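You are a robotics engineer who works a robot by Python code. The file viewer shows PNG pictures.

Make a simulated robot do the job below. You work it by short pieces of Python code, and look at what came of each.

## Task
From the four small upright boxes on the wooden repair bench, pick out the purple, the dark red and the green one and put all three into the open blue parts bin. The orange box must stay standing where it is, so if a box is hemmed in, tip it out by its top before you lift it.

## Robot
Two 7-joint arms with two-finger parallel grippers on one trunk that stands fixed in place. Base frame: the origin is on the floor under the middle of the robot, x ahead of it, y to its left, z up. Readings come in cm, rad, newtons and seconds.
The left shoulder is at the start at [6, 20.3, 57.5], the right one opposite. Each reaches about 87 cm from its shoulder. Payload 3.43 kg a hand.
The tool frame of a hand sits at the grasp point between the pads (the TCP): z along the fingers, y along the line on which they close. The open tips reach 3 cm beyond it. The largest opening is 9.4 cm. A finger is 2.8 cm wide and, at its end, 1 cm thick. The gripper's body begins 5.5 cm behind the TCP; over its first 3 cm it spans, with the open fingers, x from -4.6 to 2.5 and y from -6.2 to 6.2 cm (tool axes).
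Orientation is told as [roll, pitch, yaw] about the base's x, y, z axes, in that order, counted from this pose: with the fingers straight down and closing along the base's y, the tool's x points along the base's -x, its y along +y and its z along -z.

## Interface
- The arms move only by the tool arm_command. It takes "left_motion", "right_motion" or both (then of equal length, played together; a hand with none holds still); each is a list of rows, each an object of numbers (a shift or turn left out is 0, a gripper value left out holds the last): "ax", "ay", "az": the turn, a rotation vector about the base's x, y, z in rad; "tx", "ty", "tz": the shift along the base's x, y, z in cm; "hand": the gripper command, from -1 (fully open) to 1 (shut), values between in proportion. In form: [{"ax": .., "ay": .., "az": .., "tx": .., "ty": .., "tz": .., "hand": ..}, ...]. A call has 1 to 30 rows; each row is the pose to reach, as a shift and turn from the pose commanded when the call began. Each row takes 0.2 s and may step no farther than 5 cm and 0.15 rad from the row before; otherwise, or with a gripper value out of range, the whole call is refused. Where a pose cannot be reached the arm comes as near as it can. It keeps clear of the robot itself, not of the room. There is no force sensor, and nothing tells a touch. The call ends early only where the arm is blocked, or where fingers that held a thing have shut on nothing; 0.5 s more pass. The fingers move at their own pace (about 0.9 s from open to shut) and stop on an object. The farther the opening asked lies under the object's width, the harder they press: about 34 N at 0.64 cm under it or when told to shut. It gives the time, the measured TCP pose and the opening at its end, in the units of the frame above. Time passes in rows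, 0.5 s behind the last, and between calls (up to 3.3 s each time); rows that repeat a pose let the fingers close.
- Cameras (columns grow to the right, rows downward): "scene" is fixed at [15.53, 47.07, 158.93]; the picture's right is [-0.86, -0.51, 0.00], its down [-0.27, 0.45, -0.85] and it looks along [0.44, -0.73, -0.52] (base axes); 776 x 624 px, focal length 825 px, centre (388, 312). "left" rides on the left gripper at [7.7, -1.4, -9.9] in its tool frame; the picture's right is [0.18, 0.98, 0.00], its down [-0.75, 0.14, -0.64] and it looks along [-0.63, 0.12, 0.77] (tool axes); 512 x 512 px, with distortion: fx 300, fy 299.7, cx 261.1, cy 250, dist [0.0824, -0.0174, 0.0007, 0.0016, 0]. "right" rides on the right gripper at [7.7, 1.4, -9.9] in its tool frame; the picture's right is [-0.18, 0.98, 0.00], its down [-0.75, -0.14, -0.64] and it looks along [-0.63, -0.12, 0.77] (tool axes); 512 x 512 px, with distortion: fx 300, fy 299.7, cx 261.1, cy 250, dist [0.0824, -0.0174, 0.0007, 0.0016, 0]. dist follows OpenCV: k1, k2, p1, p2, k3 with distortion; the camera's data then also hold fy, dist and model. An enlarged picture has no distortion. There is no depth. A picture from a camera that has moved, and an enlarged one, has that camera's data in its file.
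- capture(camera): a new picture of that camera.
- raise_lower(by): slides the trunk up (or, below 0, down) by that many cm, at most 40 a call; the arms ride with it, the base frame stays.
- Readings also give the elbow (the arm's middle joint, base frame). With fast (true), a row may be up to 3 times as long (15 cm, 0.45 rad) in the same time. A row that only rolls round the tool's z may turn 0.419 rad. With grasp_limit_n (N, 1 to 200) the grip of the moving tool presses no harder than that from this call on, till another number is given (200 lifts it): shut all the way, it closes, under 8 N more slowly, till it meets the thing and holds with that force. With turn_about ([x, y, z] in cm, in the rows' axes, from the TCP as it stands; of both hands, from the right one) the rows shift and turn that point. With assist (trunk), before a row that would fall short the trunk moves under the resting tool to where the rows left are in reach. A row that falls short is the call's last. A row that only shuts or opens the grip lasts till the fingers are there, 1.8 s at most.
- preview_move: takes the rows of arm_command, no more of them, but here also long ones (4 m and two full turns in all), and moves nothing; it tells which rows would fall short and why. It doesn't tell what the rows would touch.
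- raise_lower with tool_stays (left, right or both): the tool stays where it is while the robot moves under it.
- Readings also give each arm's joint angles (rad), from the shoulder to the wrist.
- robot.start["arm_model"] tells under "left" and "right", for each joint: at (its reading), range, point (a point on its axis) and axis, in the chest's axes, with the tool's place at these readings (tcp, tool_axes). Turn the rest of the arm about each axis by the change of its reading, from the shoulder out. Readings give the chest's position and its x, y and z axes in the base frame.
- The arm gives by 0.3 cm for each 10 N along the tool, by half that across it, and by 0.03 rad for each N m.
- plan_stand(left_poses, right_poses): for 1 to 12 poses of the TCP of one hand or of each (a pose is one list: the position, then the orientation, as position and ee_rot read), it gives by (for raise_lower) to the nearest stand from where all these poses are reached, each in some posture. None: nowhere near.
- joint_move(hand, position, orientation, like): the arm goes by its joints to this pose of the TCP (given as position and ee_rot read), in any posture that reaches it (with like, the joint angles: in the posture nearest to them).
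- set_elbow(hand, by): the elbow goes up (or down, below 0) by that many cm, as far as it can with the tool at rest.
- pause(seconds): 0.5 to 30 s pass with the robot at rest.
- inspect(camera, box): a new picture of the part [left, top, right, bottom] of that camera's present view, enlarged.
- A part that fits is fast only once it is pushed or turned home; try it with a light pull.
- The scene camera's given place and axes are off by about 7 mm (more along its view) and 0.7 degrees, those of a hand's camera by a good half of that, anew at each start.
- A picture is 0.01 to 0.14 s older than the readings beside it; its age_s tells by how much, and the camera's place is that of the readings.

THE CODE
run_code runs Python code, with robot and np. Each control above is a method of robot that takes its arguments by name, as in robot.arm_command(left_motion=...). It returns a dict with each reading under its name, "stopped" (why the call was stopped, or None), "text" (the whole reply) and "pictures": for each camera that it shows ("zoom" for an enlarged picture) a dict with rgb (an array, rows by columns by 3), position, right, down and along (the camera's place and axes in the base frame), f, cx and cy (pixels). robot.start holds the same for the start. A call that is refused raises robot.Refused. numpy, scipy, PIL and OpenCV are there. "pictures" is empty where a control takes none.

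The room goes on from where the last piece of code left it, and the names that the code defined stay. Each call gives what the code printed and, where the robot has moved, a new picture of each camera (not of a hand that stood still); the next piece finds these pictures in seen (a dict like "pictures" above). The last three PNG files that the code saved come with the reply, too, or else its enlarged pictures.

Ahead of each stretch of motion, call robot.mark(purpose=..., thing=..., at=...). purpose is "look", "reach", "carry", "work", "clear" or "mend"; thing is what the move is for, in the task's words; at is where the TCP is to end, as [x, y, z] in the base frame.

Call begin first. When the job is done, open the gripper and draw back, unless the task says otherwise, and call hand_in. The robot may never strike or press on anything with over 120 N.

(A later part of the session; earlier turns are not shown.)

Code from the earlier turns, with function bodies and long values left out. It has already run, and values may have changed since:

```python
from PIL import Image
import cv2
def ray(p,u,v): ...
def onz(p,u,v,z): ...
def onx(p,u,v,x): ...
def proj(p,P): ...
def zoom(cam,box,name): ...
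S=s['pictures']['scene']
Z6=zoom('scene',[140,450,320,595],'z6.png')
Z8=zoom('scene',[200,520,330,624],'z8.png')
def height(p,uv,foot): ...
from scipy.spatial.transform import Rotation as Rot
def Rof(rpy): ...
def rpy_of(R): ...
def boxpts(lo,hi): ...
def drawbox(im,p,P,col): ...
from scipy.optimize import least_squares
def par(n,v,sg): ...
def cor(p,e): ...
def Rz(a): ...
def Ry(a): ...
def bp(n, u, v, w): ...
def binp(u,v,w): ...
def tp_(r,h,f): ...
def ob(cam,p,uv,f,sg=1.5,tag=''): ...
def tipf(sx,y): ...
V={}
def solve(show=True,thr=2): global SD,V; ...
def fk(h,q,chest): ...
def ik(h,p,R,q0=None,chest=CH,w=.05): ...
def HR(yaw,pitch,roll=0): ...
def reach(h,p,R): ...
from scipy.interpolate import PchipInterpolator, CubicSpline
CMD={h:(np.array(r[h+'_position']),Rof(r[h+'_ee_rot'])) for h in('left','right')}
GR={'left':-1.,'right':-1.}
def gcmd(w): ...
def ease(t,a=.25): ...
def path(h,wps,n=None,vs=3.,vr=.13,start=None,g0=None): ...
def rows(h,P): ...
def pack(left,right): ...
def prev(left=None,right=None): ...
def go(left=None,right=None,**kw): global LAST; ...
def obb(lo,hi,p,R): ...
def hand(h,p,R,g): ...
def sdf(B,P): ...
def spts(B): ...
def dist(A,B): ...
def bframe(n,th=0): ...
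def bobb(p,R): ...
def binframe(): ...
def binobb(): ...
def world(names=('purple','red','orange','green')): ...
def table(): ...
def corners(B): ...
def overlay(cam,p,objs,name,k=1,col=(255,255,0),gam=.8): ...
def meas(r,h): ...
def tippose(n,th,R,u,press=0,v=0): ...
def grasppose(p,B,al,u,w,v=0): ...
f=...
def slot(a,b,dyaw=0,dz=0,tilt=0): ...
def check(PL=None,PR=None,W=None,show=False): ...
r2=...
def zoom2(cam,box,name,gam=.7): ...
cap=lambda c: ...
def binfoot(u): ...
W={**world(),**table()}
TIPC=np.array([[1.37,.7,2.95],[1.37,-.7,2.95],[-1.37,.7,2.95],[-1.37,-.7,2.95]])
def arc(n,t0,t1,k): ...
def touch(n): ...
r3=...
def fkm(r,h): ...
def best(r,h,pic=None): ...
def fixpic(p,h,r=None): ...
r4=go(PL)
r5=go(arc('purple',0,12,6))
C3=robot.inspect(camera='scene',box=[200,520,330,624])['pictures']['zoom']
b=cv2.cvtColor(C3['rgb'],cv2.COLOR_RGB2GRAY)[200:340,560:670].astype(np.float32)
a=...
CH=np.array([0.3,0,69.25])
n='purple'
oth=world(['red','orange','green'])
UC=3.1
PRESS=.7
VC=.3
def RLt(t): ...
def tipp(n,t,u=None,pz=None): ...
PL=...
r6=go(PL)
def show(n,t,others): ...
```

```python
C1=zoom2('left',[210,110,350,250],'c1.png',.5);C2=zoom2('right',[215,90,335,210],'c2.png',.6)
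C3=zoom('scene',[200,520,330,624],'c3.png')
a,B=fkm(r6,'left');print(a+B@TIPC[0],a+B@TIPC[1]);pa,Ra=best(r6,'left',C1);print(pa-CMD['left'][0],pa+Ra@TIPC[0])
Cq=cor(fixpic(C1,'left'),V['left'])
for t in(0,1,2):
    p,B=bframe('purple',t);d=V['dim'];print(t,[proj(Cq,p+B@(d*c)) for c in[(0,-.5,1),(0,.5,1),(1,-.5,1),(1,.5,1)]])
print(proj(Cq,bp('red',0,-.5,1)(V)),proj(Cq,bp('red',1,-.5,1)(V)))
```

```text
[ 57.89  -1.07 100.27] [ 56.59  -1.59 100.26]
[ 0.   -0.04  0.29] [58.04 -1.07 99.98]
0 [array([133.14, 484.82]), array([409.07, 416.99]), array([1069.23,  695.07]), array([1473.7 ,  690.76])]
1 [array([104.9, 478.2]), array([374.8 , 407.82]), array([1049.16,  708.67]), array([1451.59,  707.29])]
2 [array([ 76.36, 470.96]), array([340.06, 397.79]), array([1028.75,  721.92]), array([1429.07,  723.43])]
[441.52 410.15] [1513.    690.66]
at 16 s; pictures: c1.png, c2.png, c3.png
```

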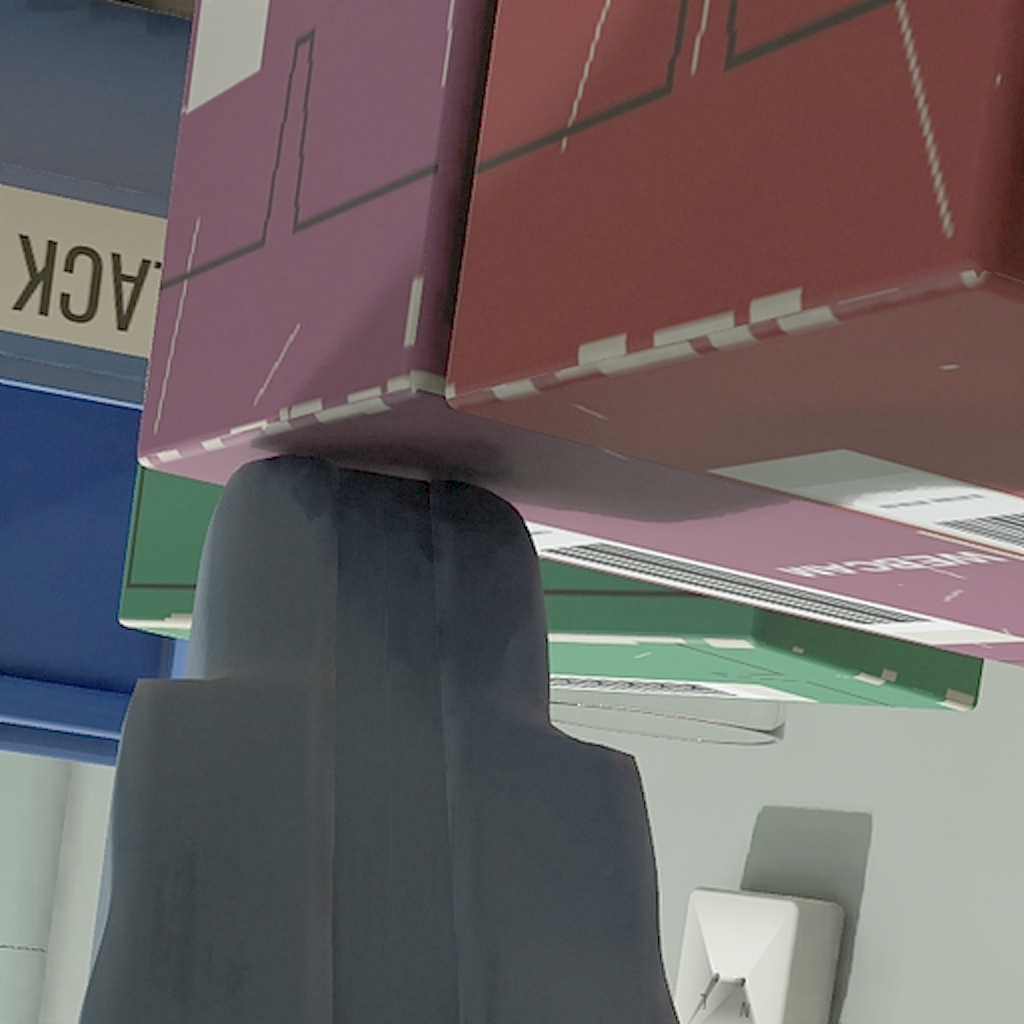

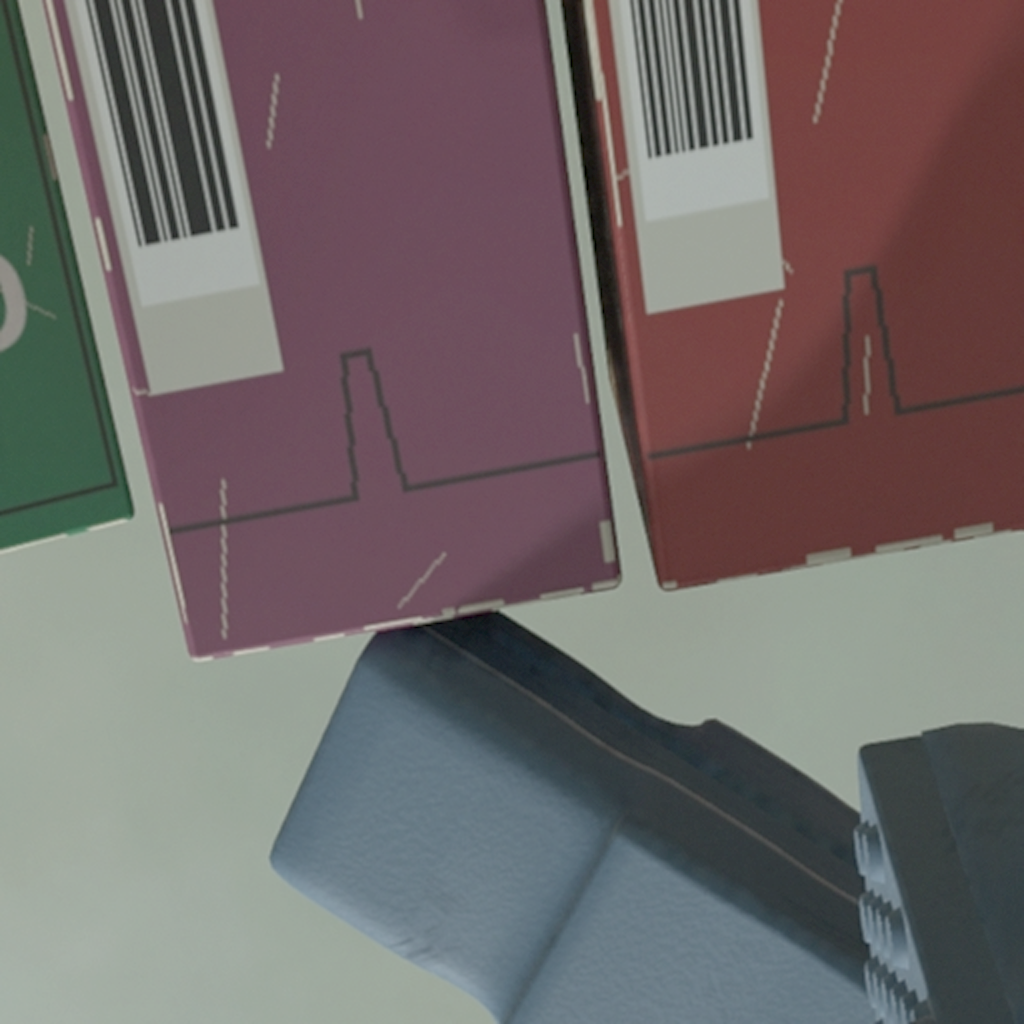

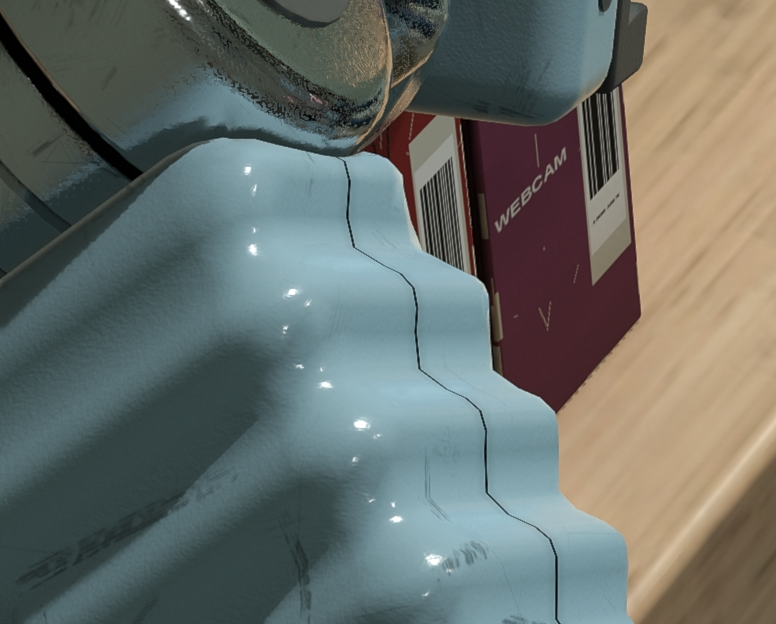

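```python
from scipy.optimize import minimize
def padpose(n,th,R,u,v,press=0,w=9.4):
    p,B=bframe(n,th);return p+B@[u,v,V['dim'][2]-press]-R@[1.37,w/2,2.97]
def nodig(H): return {k:v for k,v in H.items() if k not in('tip+',)}
n='purple';oth={**world(['red','orange','green']),**table()}
HP=hand('right',*CMD['right'],GR['right'])
print('start')
for yaw,pit,roll in[(-40,35,90),(-45,35,90),(-45,40,90),(-50,40,90),(-50,35,82),(-55,35,78),(-60,30,70),(-65,30,65),(-70,25,60)]:
    R=HR(yaw,pit,roll);dz=min(0,(R@[-2.74,0,0])[2]);p=padpose(n,0,R,3.6,.7,dz);H=hand('left',p,R,-1)
    print((yaw,pit,roll),'flat',R[2,1].round(2),'near corner',R@[-2.74,0,0],round(reach('left',p,R),1),dist(H,oth),dist({k:v for k,v in H.items() if k[-1]!='+'},{**oth,'p':bobb(*bframe(n))}),dist(H,HP))
print('end')
pg,Rg=grasppose(*bframe(n,28),38,1.4,11.6);HG=hand('right',pg,Rg,gcmd(5.6));HC=hand('right',pg,Rg,gcmd(3.8));mm=bframe(n,28)[1][:,2]
for yaw,pit,roll in[(-45,35,90),(-55,35,90),(-65,35,90),(-65,35,105),(-75,35,100),(-60,30,110),(-55,25,110),(-70,30,105),(-80,30,90)]:
    R=HR(yaw,pit,roll);p=padpose(n,28,R,3.6,.7);H=hand('left',p,R,-1)
    print((yaw,pit,roll),'flat',(R[:,1]@mm).round(2),'near up',(R@[-2.74,0,0]@mm).round(2),round(reach('left',p,R),1),dist({k:v for k,v in H.items() if k[-1]!='+'},{**oth,'p':bobb(*bframe(n,28))}),dist(f(H),HG),dist(H,HG),dist(H,HC))
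```

```text
start
(-40, 35, 90) flat 0.82 near corner [-1.76 -2.1   0.  ] 54.7 (0.51, 'tip-', 'red') (0.51, 'tip-', 'red') (-0.14, 'block', 'tip+')
(-45, 35, 90) flat 0.82 near corner [-1.94 -1.94  0.  ] 55.4 (0.19, 'tip-', 'red') (0.19, 'tip-', 'red') (0.89, 'block', 'tip+')
(-45, 40, 90) flat 0.77 near corner [-1.94 -1.94  0.  ] 57.2 (0.65, 'tip-', 'red') (0.65, 'tip-', 'red') (0.89, 'block', 'tip+')
(-50, 40, 90) flat 0.77 near corner [-2.1  -1.76  0.  ] 58.0 (0.26, 'tip-', 'red') (0.26, 'tip-', 'red') (1.88, 'block', 'tip+')
(-50, 35, 82) flat 0.81 near corner [-1.94 -1.91  0.31] 56.0 (0.81, 'tip-', 'red') (0.81, 'tip-', 'red') (1.03, 'block', 'tip+')
(-55, 35, 78) flat 0.8 near corner [-2.01 -1.8   0.47] 56.9 (1.0, 'tip-', 'red') (1.0, 'tip-', 'red') (1.52, 'block', 'tip+')
(-60, 30, 70) flat 0.81 near corner [-2.   -1.69  0.81] 56.1 (0.86, 'tip+', 'red') (1.37, 'tip-', 'red') (1.66, 'block', 'tip+')
(-65, 30, 65) flat 0.78 near corner [-2.01 -1.57  1.  ] 57.2 (0.84, 'tip+', 'red') (1.2, 'body', 'orange') (2.12, 'block', 'tip+')
(-70, 25, 60) flat 0.78 near corner [-2.03 -1.36  1.24] 56.9 (0.43, 'body', 'orange') (0.43, 'body', 'orange') (2.78, 'block', 'tip+')
end
(-45, 35, 90) flat 0.53 near up 0.91 51.7 (4.21, 'tip-', 'p') (-1.41, 'block', 'body') (-1.41, 'block', 'body') (-1.41, 'block', 'body')
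(-55, 35, 90) flat 0.57 near up 1.05 53.2 (4.15, 'tip-', 'p') (-0.23, 'block', 'body') (-0.23, 'block', 'body') (-0.23, 'block', 'body')
(-65, 35, 90) flat 0.61 near up 1.17 55.2 (4.12, 'tip-', 'p') (1.1, 'block', 'body') (1.1, 'block', 'body') (0.88, 'tip+', 'tip+')
(-65, 35, 105) flat 0.7 near up 0.69 55.8 (2.42, 'tip-', 'orange') (1.92, 'car+', 'block') (0.96, 'fin+', 'fin+') (0.46, 'fin+', 'fin+')
(-75, 35, 100) flat 0.72 near up 0.91 58.1 (2.2, 'tip-', 'orange') (2.83, 'car+', 'car+') (0.9, 'fin+', 'fin+') (0.4, 'tip+', 'fin+')
(-60, 30, 110) flat 0.75 near up 0.44 53.2 (1.79, 'tip-', 'orange') (1.28, 'car+', 'body') (0.58, 'fin+', 'fin+') (0.17, 'fin+', 'fin+')
(-55, 25, 110) flat 0.78 near up 0.35 50.4 (1.87, 'tip-', 'red') (0.52, 'car+', 'body') (0.37, 'fin+', 'car+') (0.05, 'fin+', 'fin+')
(-70, 30, 105) flat 0.78 near up 0.68 55.5 (1.61, 'tip-', 'red') (2.11, 'car+', 'car+') (0.55, 'fin+', 'fin+') (0.14, 'fin+', 'fin+')
(-80, 30, 90) flat 0.72 near up 1.27 57.5 (3.05, 'body', 'orange') (3.02, 'car+', 'fin+') (1.04, 'fin+', 'fin+') (0.61, 'tip+', 'fin+')
at 16 s; pictures: none, as the robot has not moved
```

```python
UC=3.9;VC=.1;TH=28;PRESS=.6
def RLt(t): k=t/28;return HR(-58-17*k,35+1*k,74+20*k)
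def tipp(n,t,u=None,pz=None):
    R=RLt(t);return (padpose(n,t,R,UC if u is None else u,VC,PRESS if pz is None else pz),R,-1.)
GU,GW=1.4,11.5
pg,Rg=grasppose(*bframe('purple',28),38,GU,GW);HG=hand('right',pg,Rg,gcmd(5.6));HC=hand('right',pg,Rg,gcmd(3.8))
for t in(0,4,8,14,20,28):
    H=hand('left',*tipp('purple',t,pz=.1));print(t,(RLt(t)[:,1]@bframe('purple',t)[1][:,2]).round(2),dist(H,oth),dist({k:v for k,v in H.items() if k[-1]!='+'},{**oth,'p':bobb(*bframe('purple',t))}),dist(H,HP))
print(dist(H,HG),dist(H,HC),dist(f(H),HG),[dist(H,hand('right',pg-d*Rg[:,2],Rg,gcmd(5.6)))[0] for d in range(8)])
# transition
N=14;PL=[];c0=CMD['left'][0]+CMD['left'][1]@[1.37,0,2.97];R1=RLt(0);c1=tipp('purple',0,pz=-.5)[0]+R1@[1.37,4.7,2.97]
cs=PchipInterpolator([0,.2,.55,.85,1],[c0,c0+[-.2,.3,1.9],c0+[-.2,.5,2.4],c1+[-.5,.1,.7],c1])
rv=Rot.from_matrix(R1@CMD['left'][1].T).as_rotvec()
for i in range(1,N+1):
    t=i/N;e=float(ease(np.clip((t-.07)/.86,0,1),.15));w=9.4*float(np.clip((t-.1)/.6,0,1));R=Rot.from_rotvec(rv*e).as_matrix()@CMD['left'][1]
    PL.append((cs(t)-R@[1.37,w/2,2.97],R,gcmd(w)))
for i,(p,R,g) in enumerate(PL):
    print(i,p,round(g,2),[dist(hand('left',p,R,PL[int(np.clip(i+k,0,N-1))][2]),W) for k in(-2,0,1)],dist(hand('left',p,R,g),HP),round(Rot.from_matrix(R@(PL[i-1][1] if i else CMD['left'][1]).T).magnitude(),3))
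PL2=PL+[tipp('purple',0,pz=z) for z in(0,.4,PRESS)]+[tipp('purple',9*float(e)) for e in ease(np.arange(1,8)/7,.3)]
prev(PL2)
```

```text
0 0.79 (1.02, 'tip-', 'red') (1.02, 'tip-', 'red') (1.51, 'block', 'tip+')
4 0.76 (1.38, 'tip-', 'red') (1.38, 'tip-', 'red') (1.63, 'block', 'tip+')
8 0.74 (1.61, 'tip+', 'red') (1.7, 'tip-', 'red') (1.89, 'block', 'tip+')
14 0.71 (1.73, 'tip+', 'red') (2.13, 'tip-', 'red') (2.42, 'block', 'tip+')
20 0.69 (1.9, 'tip+', 'red') (2.5, 'tip-', 'red') (2.94, 'block', 'tip+')
28 0.67 (2.87, 'tip+', 'red') (2.91, 'tip-', 'red') (3.26, 'block', 'fin+')
(1.73, 'fin+', 'fin+') (0.99, 'tip+', 'fin-') (2.16, 'block', 'body') [1.73, 1.73, 1.73, 1.73, 1.73, 1.74, 2.07, 2.71]
0 [ 56.68   0.32 103.4 ] 1.0 [(0.45, 'tip-', 'purple'), (0.45, 'tip-', 'purple'), (0.45, 'tip-', 'purple')] (4.96, 'body', 'tip+') 0.0
1 [ 56.23   0.28 104.1 ] 0.86 [(1.14, 'tip-', 'purple'), (1.14, 'tip-', 'purple'), (1.17, 'tip+', 'purple')] (5.2, 'body', 'tip+') 0.034
2 [ 55.53   0.13 104.36] 0.62 [(1.42, 'tip-', 'purple'), (1.51, 'tip+', 'purple'), (1.57, 'tip+', 'purple')] (4.89, 'body', 'tip+') 0.097
3 [ 54.81   0.04 104.3 ] 0.38 [(1.49, 'tip+', 'purple'), (1.67, 'tip+', 'purple'), (1.79, 'tip+', 'purple')] (4.39, 'body', 'tip+') 0.117
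4 [ 54.12   0.02 104.08] 0.14 [(1.51, 'tip+', 'purple'), (1.81, 'tip+', 'purple'), (1.98, 'tip+', 'purple')] (3.71, 'fin-', 'tip+') 0.117
5 [ 53.47   0.09 103.71] -0.1 [(1.5, 'tip+', 'purple'), (1.91, 'tip+', 'purple'), (2.13, 'tip+', 'purple')] (2.45, 'fin-', 'tip+') 0.117
6 [ 52.9    0.24 103.19] -0.33 [(1.45, 'tip+', 'purple'), (1.96, 'tip+', 'purple'), (2.23, 'tip+', 'purple')] (1.23, 'fin-', 'tip+') 0.117
7 [ 52.44   0.47 102.54] -0.57 [(1.36, 'tip+', 'purple'), (1.97, 'tip+', 'purple'), (2.28, 'tip+', 'purple')] (-0.05, 'fin-', 'tip+') 0.117
8 [ 52.56   0.73 101.71] -0.81 [(1.16, 'tip+', 'purple'), (1.86, 'tip+', 'purple'), (2.14, 'tip+', 'purple')] (-0.58, 'fin-', 'tip+') 0.117
9 [ 53.23   1.03 100.81] -1.0 [(0.96, 'tip+', 'purple'), (1.66, 'tip+', 'purple'), (1.66, 'tip+', 'purple')] (0.28, 'fin-', 'tip+') 0.117
10 [ 54.31   1.27 100.17] -1.0 [(1.08, 'tip+', 'purple'), (1.41, 'tip+', 'purple'), (1.41, 'tip+', 'purple')] (1.86, 'body', 'tip+') 0.117
11 [55.08  1.49 99.62] -1.0 [(1.15, 'tip+', 'purple'), (1.15, 'tip+', 'purple'), (1.15, 'tip+', 'purple')] (1.45, 'block', 'tip+') 0.097
12 [55.46  1.53 99.22] -1.0 [(0.84, 'tip+', 'purple'), (0.84, 'tip+', 'purple'), (0.84, 'tip+', 'purple')] (1.47, 'block', 'tip+') 0.034
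13 [55.64  1.49 98.85] -1.0 [(0.48, 'tip+', 'purple'), (0.48, 'tip+', 'purple'), (0.48, 'tip+', 'purple')] (1.53, 'block', 'tip+') 0.0
every row is in reach
at 16 s; pictures: scene
```

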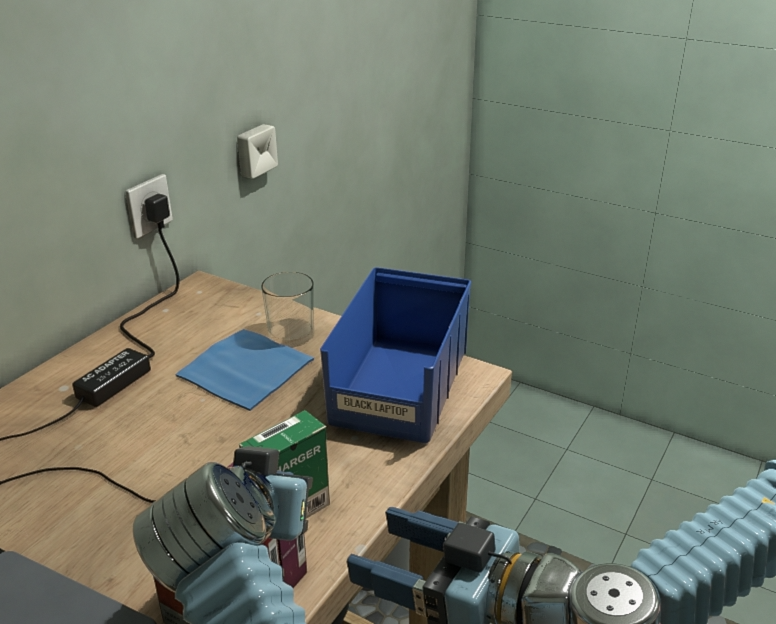

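```python
def trans(dx,dz,t0,t1,N=14):
    PL=[];cs=PchipInterpolator([0,.2,.55,.85,1],[c0,c0+[.3*dx,.2,dz*.7],c0+[dx,.4,dz],c1+[-.4,.1,.8],c1])
    for i in range(1,N+1):
        t=i/N;e=float(ease(np.clip((t-.05)/.8,0,1),.12));w=9.4*float(np.clip((t-t0)/(t1-t0),0,1));R=Rot.from_rotvec(rv*e).as_matrix()@CMD['left'][1]
        PL.append((cs(t)-R@[1.37,w/2,2.97],R,gcmd(w)))
    return PL
Wb=world(['purple','red','orange']);Wb={k:Wb[k] for k in('purple','red','orange')}
for dx,dz,t0,t1 in[(1,2.6,.1,.75),(1.6,2.6,.1,.75),(2.2,2.6,.1,.7),(1,2.6,.15,.85),(1.6,3,.15,.85),(1.6,3.4,.15,.8),(2.2,3.4,.15,.8)]:
    PL=trans(dx,dz,t0,t1)
    print(dx,dz,t0,t1,[min(dist(hand('left',*PL[i][:2],PL[int(np.clip(i+k,0,N-1))][2]),Wb) for i in range(1,N-2)) for k in(-2,0,1)],[min(dist(hand('left',*PL[i][:2],PL[int(np.clip(i+k,0,N-1))][2]),HP) for i in range(N)) for k in(0,1)])
q=np.array(r6['left_joint angles'])
for p,R,g in PL[::3]+[tipp('purple',t) for t in(0,14,28)]:
    q,e=ik('left',p,R,q);print(q,fk('left',q,CH)[2][3])
```

```text
1 2.6 0.1 0.75 [(0.94, 'tip+', 'purple'), (0.98, 'tip-', 'purple'), (0.98, 'tip-', 'purple')] [(0.85, 'car-', 'tip+'), (0.65, 'car-', 'tip+')]
1.6 2.6 0.1 0.75 [(0.94, 'tip+', 'purple'), (0.97, 'tip-', 'purple'), (0.97, 'tip-', 'purple')] [(1.27, 'car-', 'tip+'), (1.04, 'car-', 'tip+')]
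2.2 2.6 0.1 0.7 [(0.93, 'tip-', 'purple'), (0.96, 'tip-', 'purple'), (0.96, 'tip-', 'purple')] [(1.33, 'car-', 'tip+'), (1.15, 'car-', 'tip+')]
1 2.6 0.15 0.85 [(0.53, 'tip+', 'purple'), (0.98, 'tip-', 'purple'), (0.97, 'tip-', 'purple')] [(1.51, 'block', 'tip+'), (1.31, 'fin-', 'tip+')]
1.6 3 0.15 0.85 [(0.52, 'tip+', 'purple'), (1.21, 'tip-', 'purple'), (1.19, 'tip-', 'purple')] [(1.48, 'block', 'tip+'), (1.48, 'block', 'tip+')]
1.6 3.4 0.15 0.8 [(0.75, 'tip+', 'purple'), (1.24, 'tip+', 'purple'), (1.24, 'tip+', 'purple')] [(1.48, 'block', 'tip+'), (1.48, 'block', 'tip+')]
2.2 3.4 0.15 0.8 [(0.75, 'tip+', 'purple'), (1.24, 'tip+', 'purple'), (1.24, 'tip+', 'purple')] [(1.45, 'block', 'tip+'), (1.45, 'block', 'tip+')]
[-0.27  0.56  0.38  0.67  0.08  1.39 -0.71] [26.01 23.15 97.47]
[-0.31  0.56  0.4   0.62  0.01  1.42 -0.97] [25.81 22.4  97.68]
[-0.25  0.46  0.45  0.82 -0.02  1.28 -1.31] [23.47 24.69 98.91]
[-0.12  0.35  0.51  1.1   0.    1.09 -1.7 ] [20.49 27.67 99.89]
[-0.05  0.31  0.54  1.22  0.03  0.99 -1.89] [ 19.61  28.77 100.01]
[-0.02  0.31  0.54  1.28  0.05  0.95 -1.91] [ 19.44  29.08 100.  ]
[ 0.07  0.31  0.63  1.25  0.14  1.08 -2.25] [19.6  30.09 99.62]
[ 0.15  0.33  0.7   1.22  0.19  1.2  -2.55] [20.22 30.87 99.07]
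at 16 s; pictures: none, as the robot has not moved
```

```python
PRESS=.55
PL=trans(1.8,3.4,.15,.8)+[tipp('purple',0,pz=z) for z in(-.1,.3,PRESS)]+[tipp('purple',9*float(e)) for e in ease(np.arange(1,8)/7,.3)]
pv=robot.preview_move(**pack(PL,None))['text'];print(pv)
if 'every row is in reach' in pv:
    robot.mark(purpose='work',thing='purple box: tip it out by its top',at=tipp('purple',TH)[0].round(1).tolist())
    r7=go(PL);show('purple',9,['red'])
```

```text
every row is in reach
time_s: 20.9
left_position: [54.5, 2.21, 98.18]
left_ee_rot: [0.955, -0.138, -2.586]
left_width: 9.17
left_joint angles: [0.049, 0.311, 0.609, 1.258, 0.113, 1.025, -2.136]
left_elbow: [19.39, 29.87, 100.07]
right_position: [43.95, -1.36, 100.01]
right_ee_rot: [-0.002, -1.431, 0.012]
right_width: 5.89
right_joint angles: [-1.145, -0.007, -0.119, 1.99, -1.653, 1.056, 1.616]
right_elbow: [7.56, -29.35, 102.68]
left joints allow a turn about the tool's z of: [1.396, -5.411]
trunk travel left (down, up): [-25.0, 0.0]
chest position: [0.04, -0.08, 69.47]
chest axes: [[1.0, 0.0, -0.0017], [0.0, 1.0, -0.0003], [0.0017, 0.0003, 1.0]]
left meas-cmd [ 0.07 -0.08  0.1 ] [-0.0072, -0.0022, -0.0037]
right meas-cmd [ 0.01  0.   -0.01] [-0.0003, 0.001, 0.003]
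at 21 s; pictures: scene, left, o_left.png, o_right.png
```

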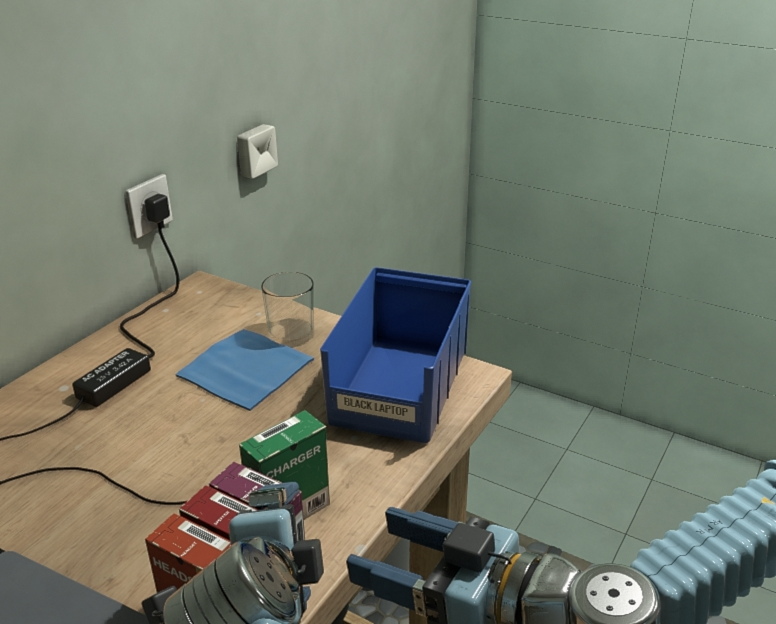

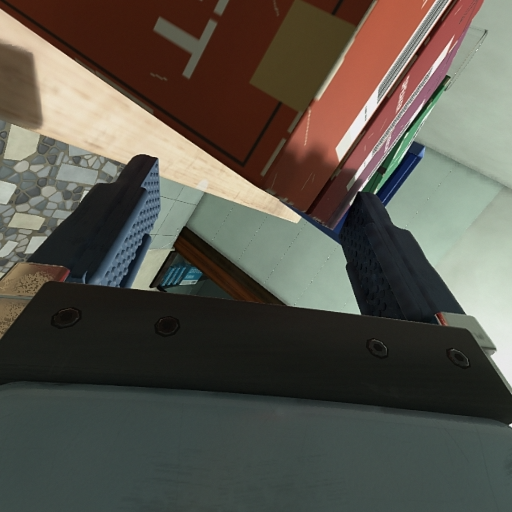

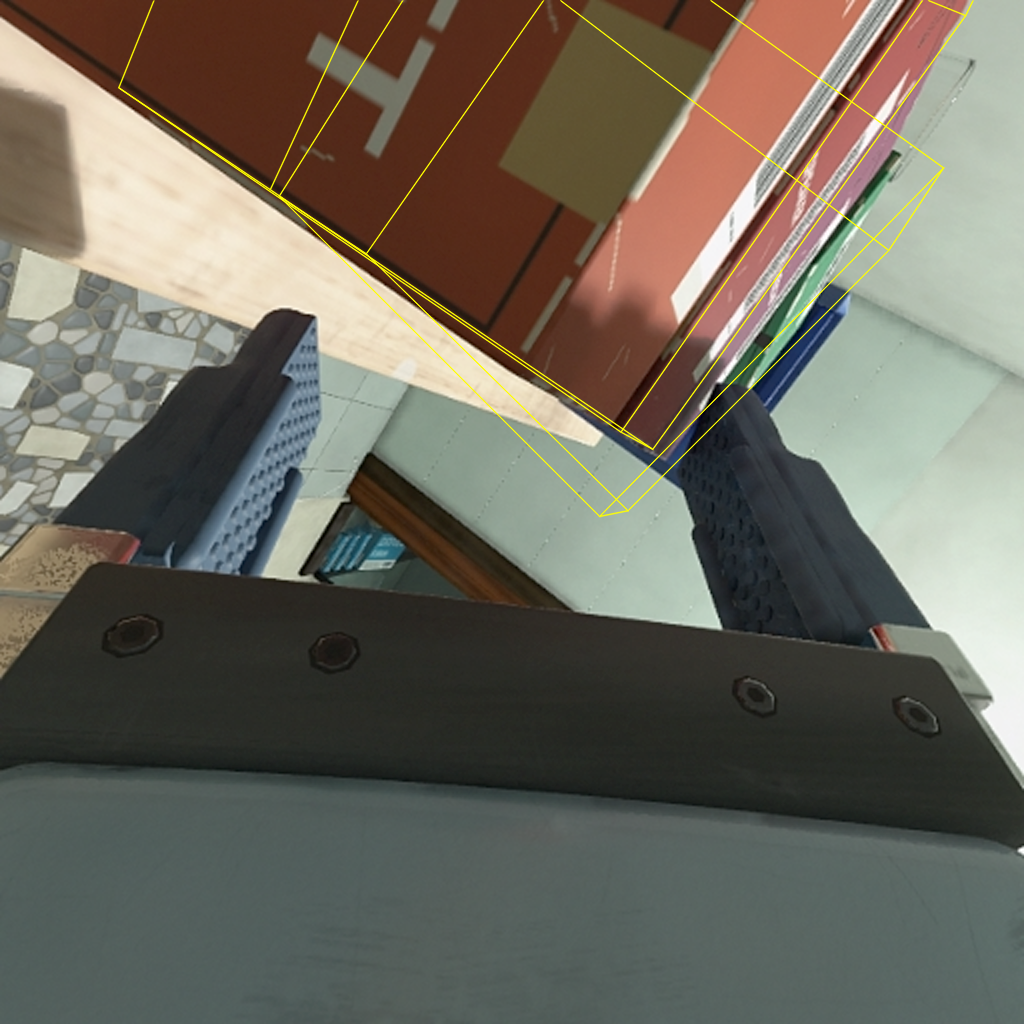

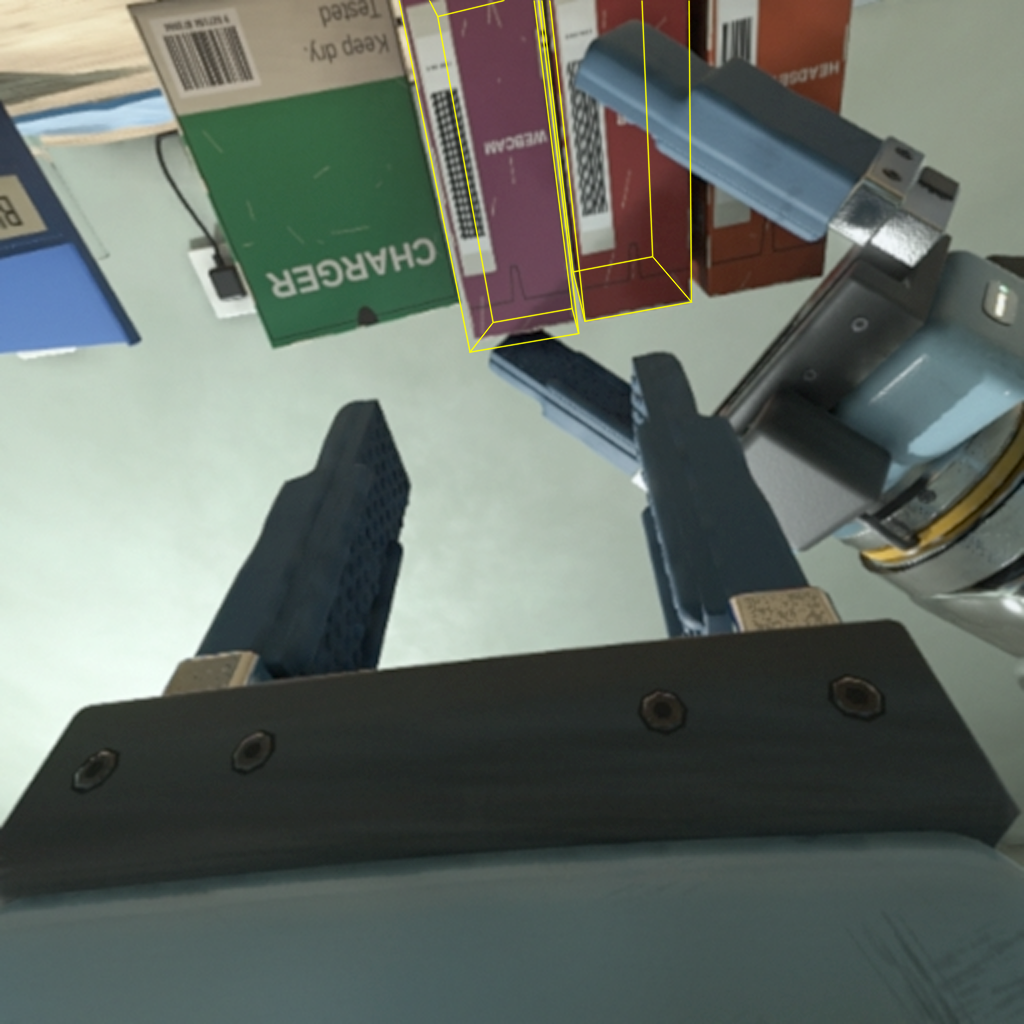

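```python
now=cap('scene');print(r7['pictures'].keys(),r7['pictures']['scene']['age_s'])
ims=[x['rgb'][440:610,195:325] for x in(S,r7['pictures']['scene'],now)]
Image.fromarray(cv2.resize(np.hstack(ims),None,fx=4,fy=4,interpolation=cv2.INTER_CUBIC)).save('cmp.png')
C3=zoom('scene',[195,440,325,545],'c3.png')
C1=zoom2('left',[310,150,396,236],'c1.png',.5)
pa,Ra=best(r7,'left',C1);print(pa-CMD['left'][0],pa+Ra@[1.37,9.17/2,2.97],CMD['left'][0]+CMD['left'][1]@[1.37,9.17/2,2.97])
```

```text
Traceback (most recent call last):
  File "code37", line 2, in <module>
    now=cap('scene');print(r7['pictures'].keys(),r7['pictures']['scene']['age_s'])
                                                 ~~~~~~~~~~~~~~^^^^^^^^^
KeyError: 'scene'
at 21 s; pictures: none, as the robot has not moved
```

```python
C3=zoom('scene',[140,450,320,595],'c3.png')
d=np.abs(cv2.GaussianBlur(C3['rgb'],(3,3),0).astype(int)-cv2.GaussianBlur(Z6['rgb'],(3,3),0)).clip(0,63)*4;Image.fromarray(d.astype(np.uint8)).save('diff.png')
C1=zoom2('left',[310,150,396,236],'c1.png',.5)
pa,Ra=best(r7,'left',C1);print(pa-CMD['left'][0],pa+Ra@[1.37,9.17/2,2.97],CMD['left'][0]+CMD['left'][1]@[1.37,9.17/2,2.97])
```

```text
[ 0.07 -0.03  0.09] [58.57 -1.18 99.99] [58.52 -1.15 99.87]
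at 21 s; pictures: c3.png, diff.png, c1.png
```

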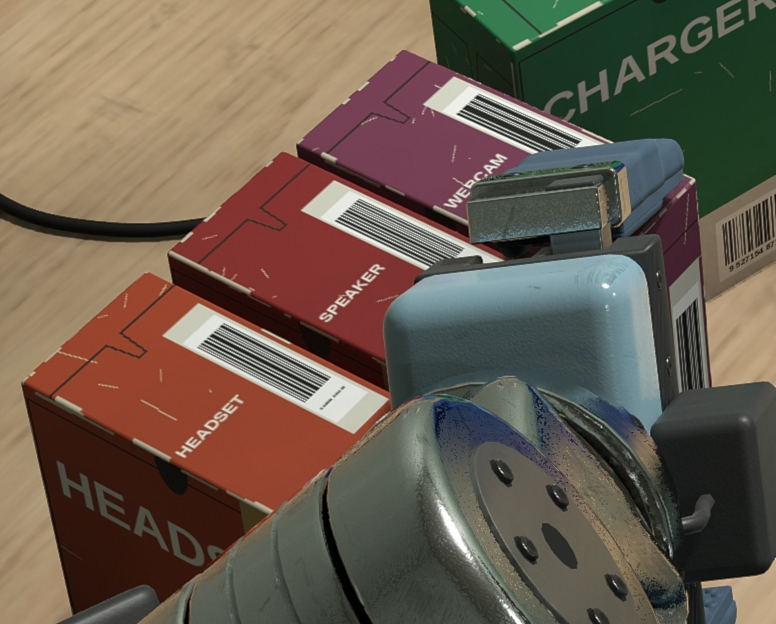

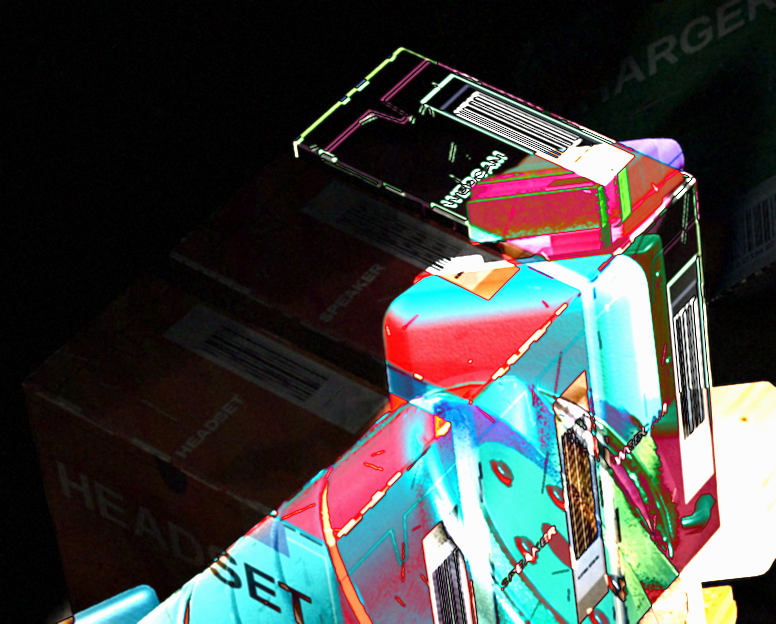

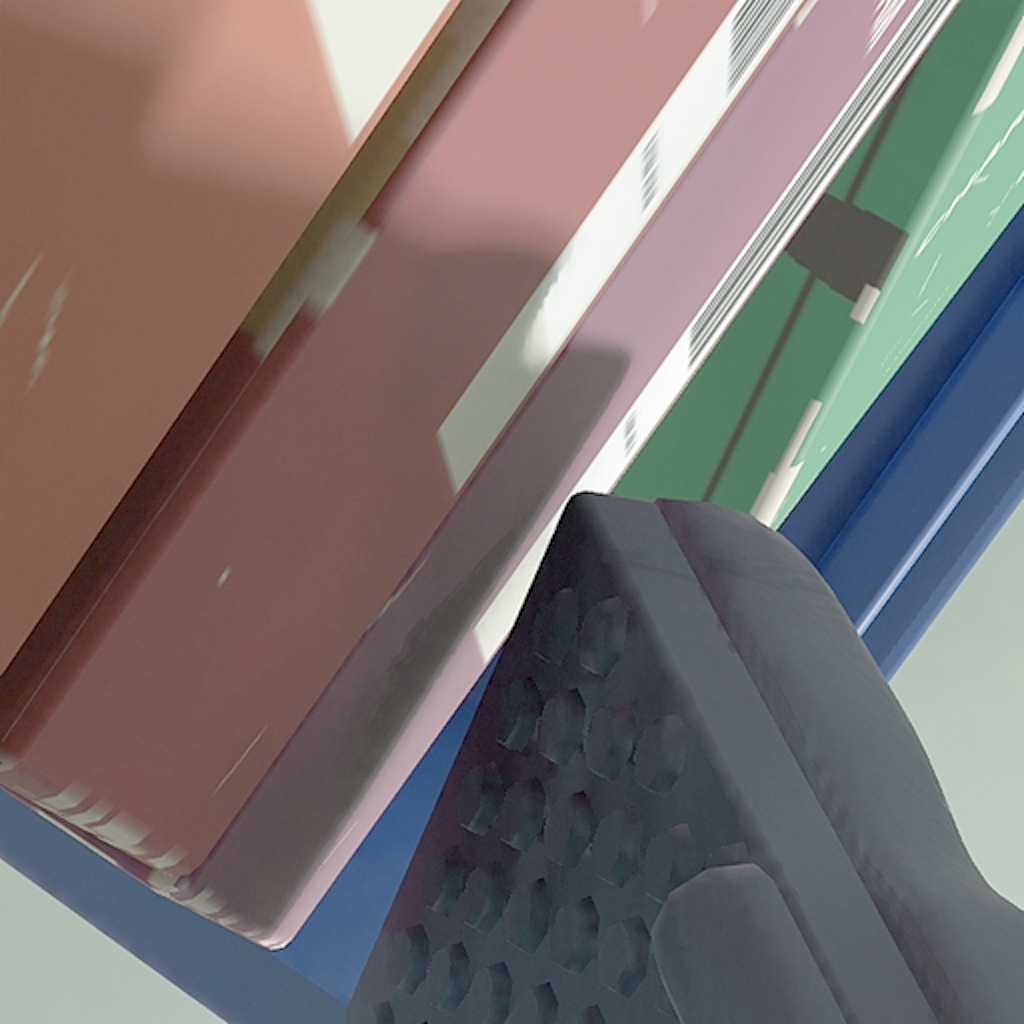

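```python
Rk=CMD['left'][1].copy()
tq=lambda t,pz,u=2.05:(padpose('purple',t,Rk,u,.12,pz,w=9.2),Rk,-1.)
PL=[tq(0,z) for z in(.45,.7,.8)]+[tq(6*float(e),.8) for e in ease(np.arange(1,8)/7,.3)]
robot.mark(purpose='mend',thing='purple box: tip it out by its top',at=PL[-1][0].round(1).tolist())
r8=go(PL);print(r8['stopped'])
C3=zoom('scene',[140,450,320,595],'c3.png');C1=zoom2('left',[290,150,396,256],'c1.png',.5);C2=zoom2('right',[215,90,335,210],'c2.png',.6)
pa,Ra=best(r8,'left',C1);print(pa-CMD['left'][0],pa+Ra@[1.37,r8['left_width']/2,2.97])
```

```text
time_s: 23.2
left_position: [53.22, 2.09, 97.98]
left_ee_rot: [0.977, -0.128, -2.587]
left_width: 9.31
left_joint angles: [0.084, 0.258, 0.625, 1.342, 0.161, 0.969, -2.171]
left_elbow: [17.66, 30.46, 100.21]
right_position: [43.92, -1.35, 100.01]
right_ee_rot: [-0.004, -1.431, 0.011]
right_width: 5.89
right_joint angles: [-1.145, -0.005, -0.119, 1.99, -1.653, 1.056, 1.618]
right_elbow: [7.56, -29.35, 102.68]
left joints allow a turn about the tool's z of: [1.571, -5.411]
trunk travel left (down, up): [-25.0, 0.0]
chest position: [0.17, 0.03, 69.35]
chest axes: [[1.0, 0.0, -0.001], [0.0, 1.0, -0.0003], [0.001, 0.0003, 1.0]]
left meas-cmd [-0.06 -0.18  0.38] [-0.0204, -0.0222, -0.0019]
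right meas-cmd [-0.02  0.01 -0.01] [-0.0006, 0.001, 0.0]
None
[-0.06 -0.07  0.37] [57.28 -1.25 99.97]
at 23 s; pictures: scene, left, c3.png, c1.png, c2.png
```

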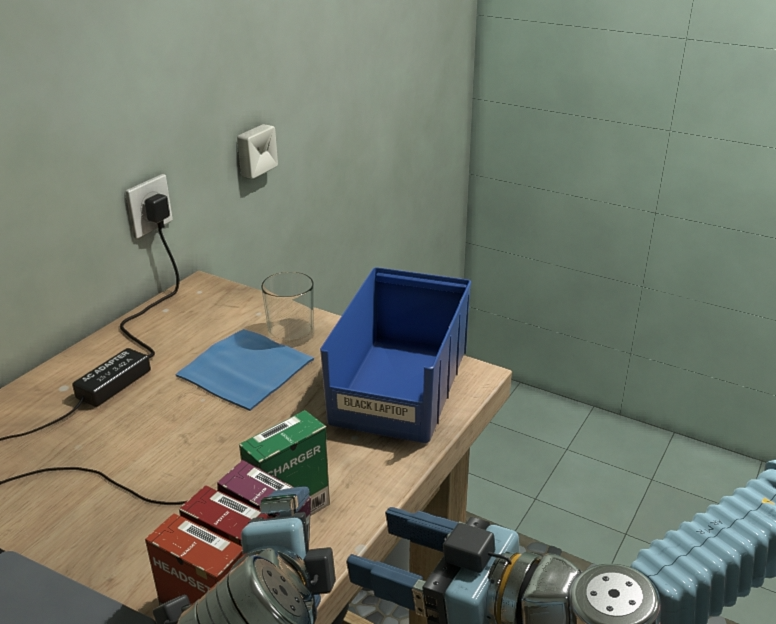

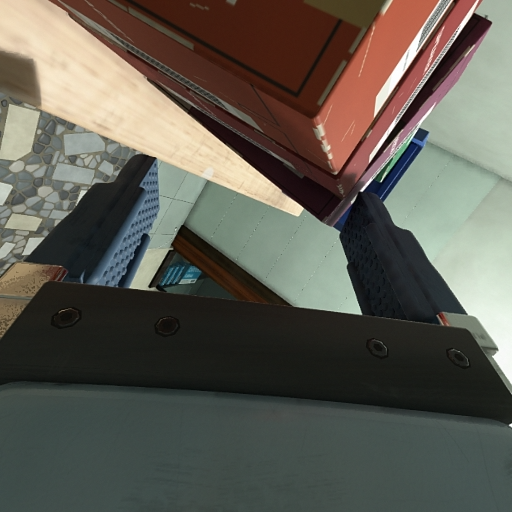

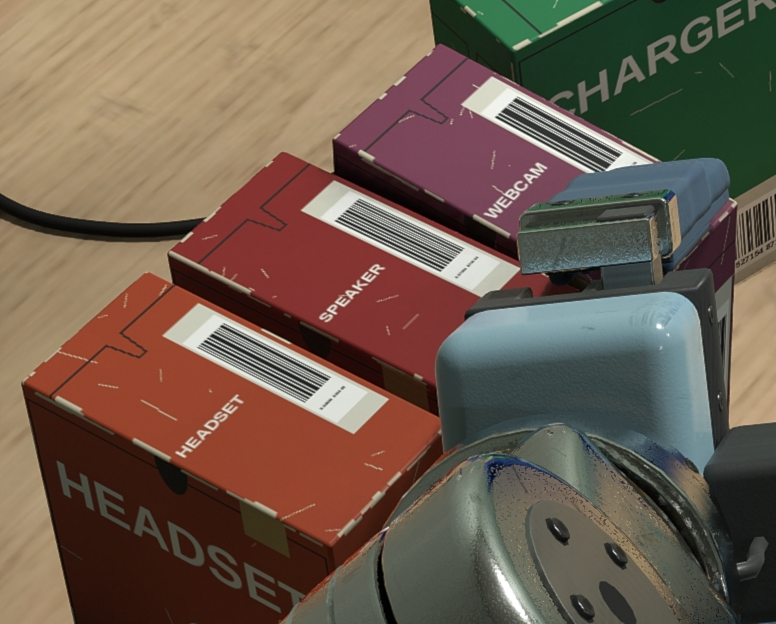

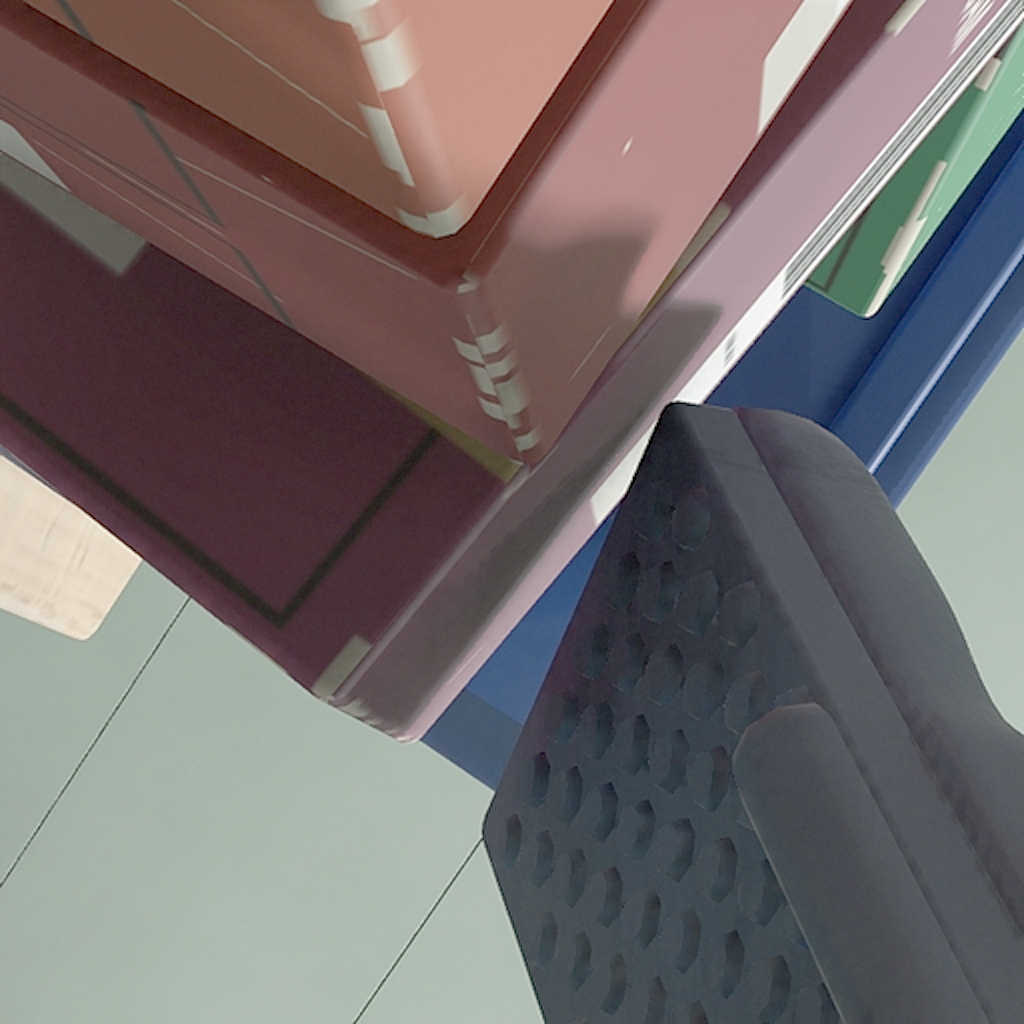

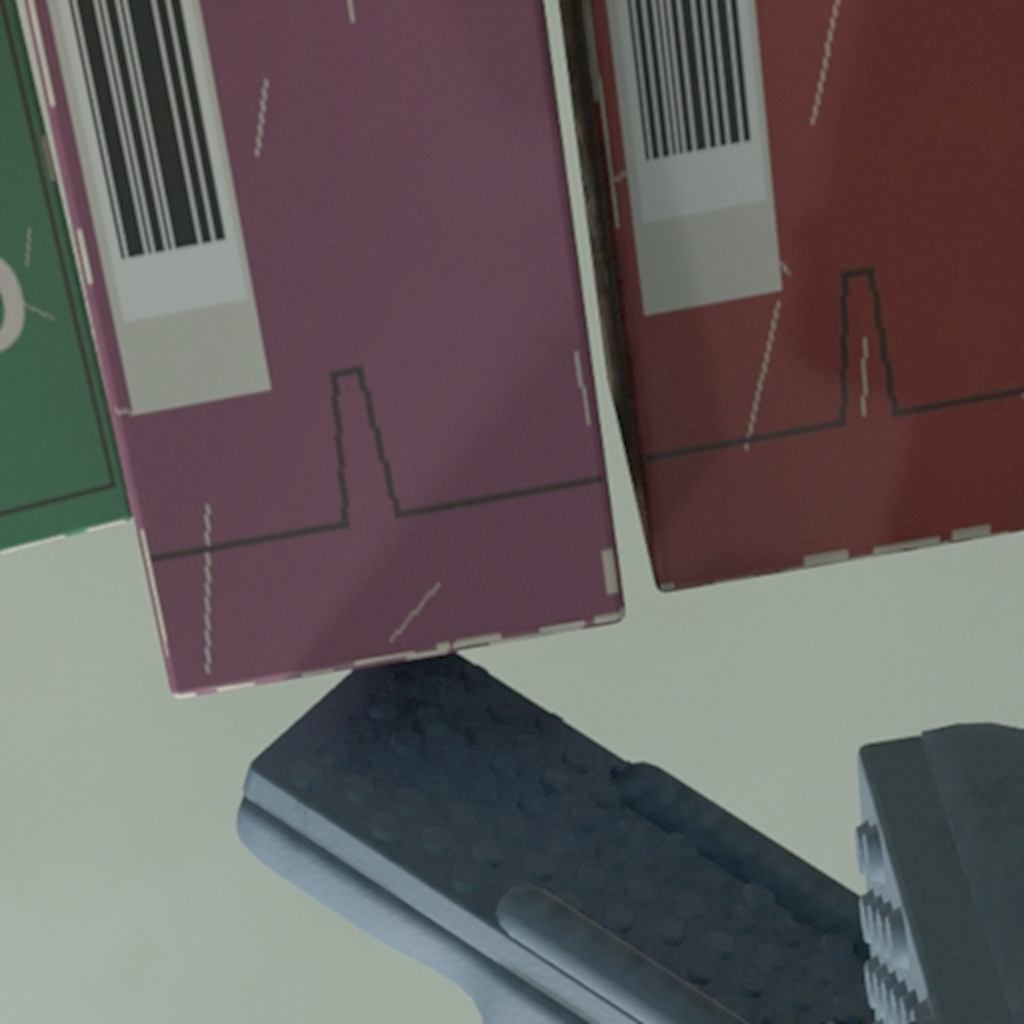

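```python
def fitbox(obs,p0,B0,sp=1.,sr=.1):
    def fr(x): return p0+x[:3],Rot.from_rotvec(x[3:]).as_matrix()@B0
    def res(x):
        p,B=fr(x);return np.concatenate([x/[sp,sp,sp,sr,sr,sr]]+[(proj(cor(pic,V[cam]),p+B@(V['dim']*c))-uv)/sg for cam,pic,uv,c,sg in obs])
    o=least_squares(res,np.zeros(6));p,B=fr(o.x)
    print('box',p,'roll,pitch,yaw',np.degrees(Rot.from_matrix(B).as_euler('xyz')),'res',np.abs(o.fun[6:]).max().round(1));return p,B
C1f=fixpic(C1,'left');C2f=fixpic(C2,'right')
pb,Bb=fitbox([('scene',C3,(439,42),(1,-.5,1),2),('scene',C3,(331,140),(1,.5,1),2),('scene',C3,(738,201),(0,-.5,1),2),('left',C1f,(313,698),(0,.5,1),8),('left',C1f,(408,747),(0,-.5,1),8),('right',C2f,(174,699),(0,-.5,1),5),('right',C2f,(625,620),(0,.5,1),5)],*bframe('purple',6))
print('contact',Bb.T@(pa+Ra@[1.37,r8['left_width']/2,2.97]-pb))
def evalend(th,al,gu,gw,yaw,pit,roll,n='purple',u=2.05,v=.05,oth=oth):
    pg,Rg=grasppose(*bframe(n,th),al,gu,gw);R=HR(yaw,pit,roll);p=padpose(n,th,R,u,v,0);H=hand('left',p,R,-1)
    return dist(H,hand('right',pg,Rg,gcmd(3.8))),dist(f(H),hand('right',pg,Rg,gcmd(5.6))),round(float(R[:,1]@bframe(n,th)[1][:,2]),2),round(float(reach('left',p,R)),1)
for th,al,gu,gw in[(26,38,1.2,11.0),(26,42,1.2,10.6),(26,35,1.0,11.0)]:
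    pg,Rg=grasppose(*bframe('purple',th),al,gu,gw);print(th,al,gu,gw,dist(hand('right',pg,Rg,gcmd(5.6)),oth),'place',dist(hand('right',*grasppose(*slot(8.6,16.3,-10),al,gu,gw),gcmd(5)),binobb()))
    for ypr in[(-75,36,94),(-80,40,90),(-85,45,90),(-90,45,90),(-80,40,80),(-90,40,75),(-85,50,100),(-75,45,100)]:
        print('   ',ypr,evalend(th,al,gu,gw,*ypr))
```

```text
box [56.69 -1.52 87.88] roll,pitch,yaw [-1.16 -7.34  0.74] res 2.5
contact [ 2.13  0.03 11.92]
26 38 1.2 11.0 (0.53, 'tip+', 'red') place (0.31, 'body', 'near')
    (-75, 36, 94) ((0.58, 'fin+', 'car+'), (1.37, 'car+', 'block'), 0.69, 57.0)
    (-80, 40, 90) ((0.79, 'tip+', 'fin-'), (1.78, 'car+', 'block'), 0.64, 59.2)
    (-85, 45, 90) ((0.95, 'fin+', 'car+'), (2.1, 'car+', 'block'), 0.61, 61.9)
    (-90, 45, 90) ((0.8, 'tip+', 'fin+'), (2.46, 'car+', 'block'), 0.64, 63.1)
    (-80, 40, 80) ((0.73, 'tip+', 'fin-'), (1.9, 'car+', 'block'), 0.56, 58.9)
    (-90, 40, 75) ((1.05, 'tip+', 'fin-'), (2.78, 'car+', 'block'), 0.55, 61.3)
    (-85, 50, 100) ((0.66, 'tip+', 'fin+'), (1.91, 'car+', 'block'), 0.62, 63.7)
    (-75, 45, 100) ((0.71, 'fin+', 'car+'), (1.21, 'car+', 'block'), 0.62, 60.0)
26 42 1.2 10.6 (0.31, 'tip+', 'red') place (0.28, 'car-', 'near')
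    (-75, 36, 94) ((0.53, 'fin+', 'block'), (1.22, 'car+', 'block'), 0.69, 57.0)
    (-80, 40, 90) ((0.82, 'tip+', 'fin-'), (1.5, 'car+', 'block'), 0.64, 59.2)
    (-85, 45, 90) ((0.91, 'fin+', 'car+'), (1.76, 'car+', 'block'), 0.61, 61.9)
    (-90, 45, 90) ((0.78, 'tip+', 'car+'), (2.1, 'car+', 'block'), 0.64, 63.1)
    (-80, 40, 80) ((0.81, 'tip+', 'fin-'), (1.59, 'car+', 'block'), 0.56, 58.9)
    (-90, 40, 75) ((1.13, 'tip+', 'fin-'), (2.4, 'car+', 'block'), 0.55, 61.3)
    (-85, 50, 100) ((0.62, 'tip+', 'car+'), (1.6, 'car+', 'block'), 0.62, 63.7)
    (-75, 45, 100) ((0.48, 'fin+', 'block'), (1.02, 'car+', 'block'), 0.62, 60.0)
26 35 1.0 11.0 (0.76, 'tip+', 'red') place (-0.0, 'body', 'near')
    (-75, 36, 94) ((0.75, 'tip+', 'fin-'), (1.77, 'car+', 'block'), 0.69, 57.0)
    (-80, 40, 90) ((0.87, 'tip+', 'fin-'), (2.24, 'car+', 'block'), 0.64, 59.2)
    (-85, 45, 90) ((0.99, 'tip+', 'fin-'), (2.59, 'car+', 'block'), 0.61, 61.9)
    (-90, 45, 90) ((0.99, 'tip+', 'fin+'), (2.97, 'car+', 'block'), 0.64, 63.1)
    (-80, 40, 80) ((0.88, 'tip+', 'fin-'), (2.32, 'car+', 'block'), 0.56, 58.9)
    (-90, 40, 75) ((1.18, 'tip+', 'fin+'), (3.22, 'car+', 'block'), 0.55, 61.3)
    (-85, 50, 100) ((0.83, 'tip+', 'fin+'), (2.44, 'car+', 'block'), 0.62, 63.7)
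    (-75, 45, 100) ((0.8, 'tip+', 'fin-'), (1.69, 'car+', 'block'), 0.62, 60.0)
at 23 s; pictures: none, as the robot has not moved
```

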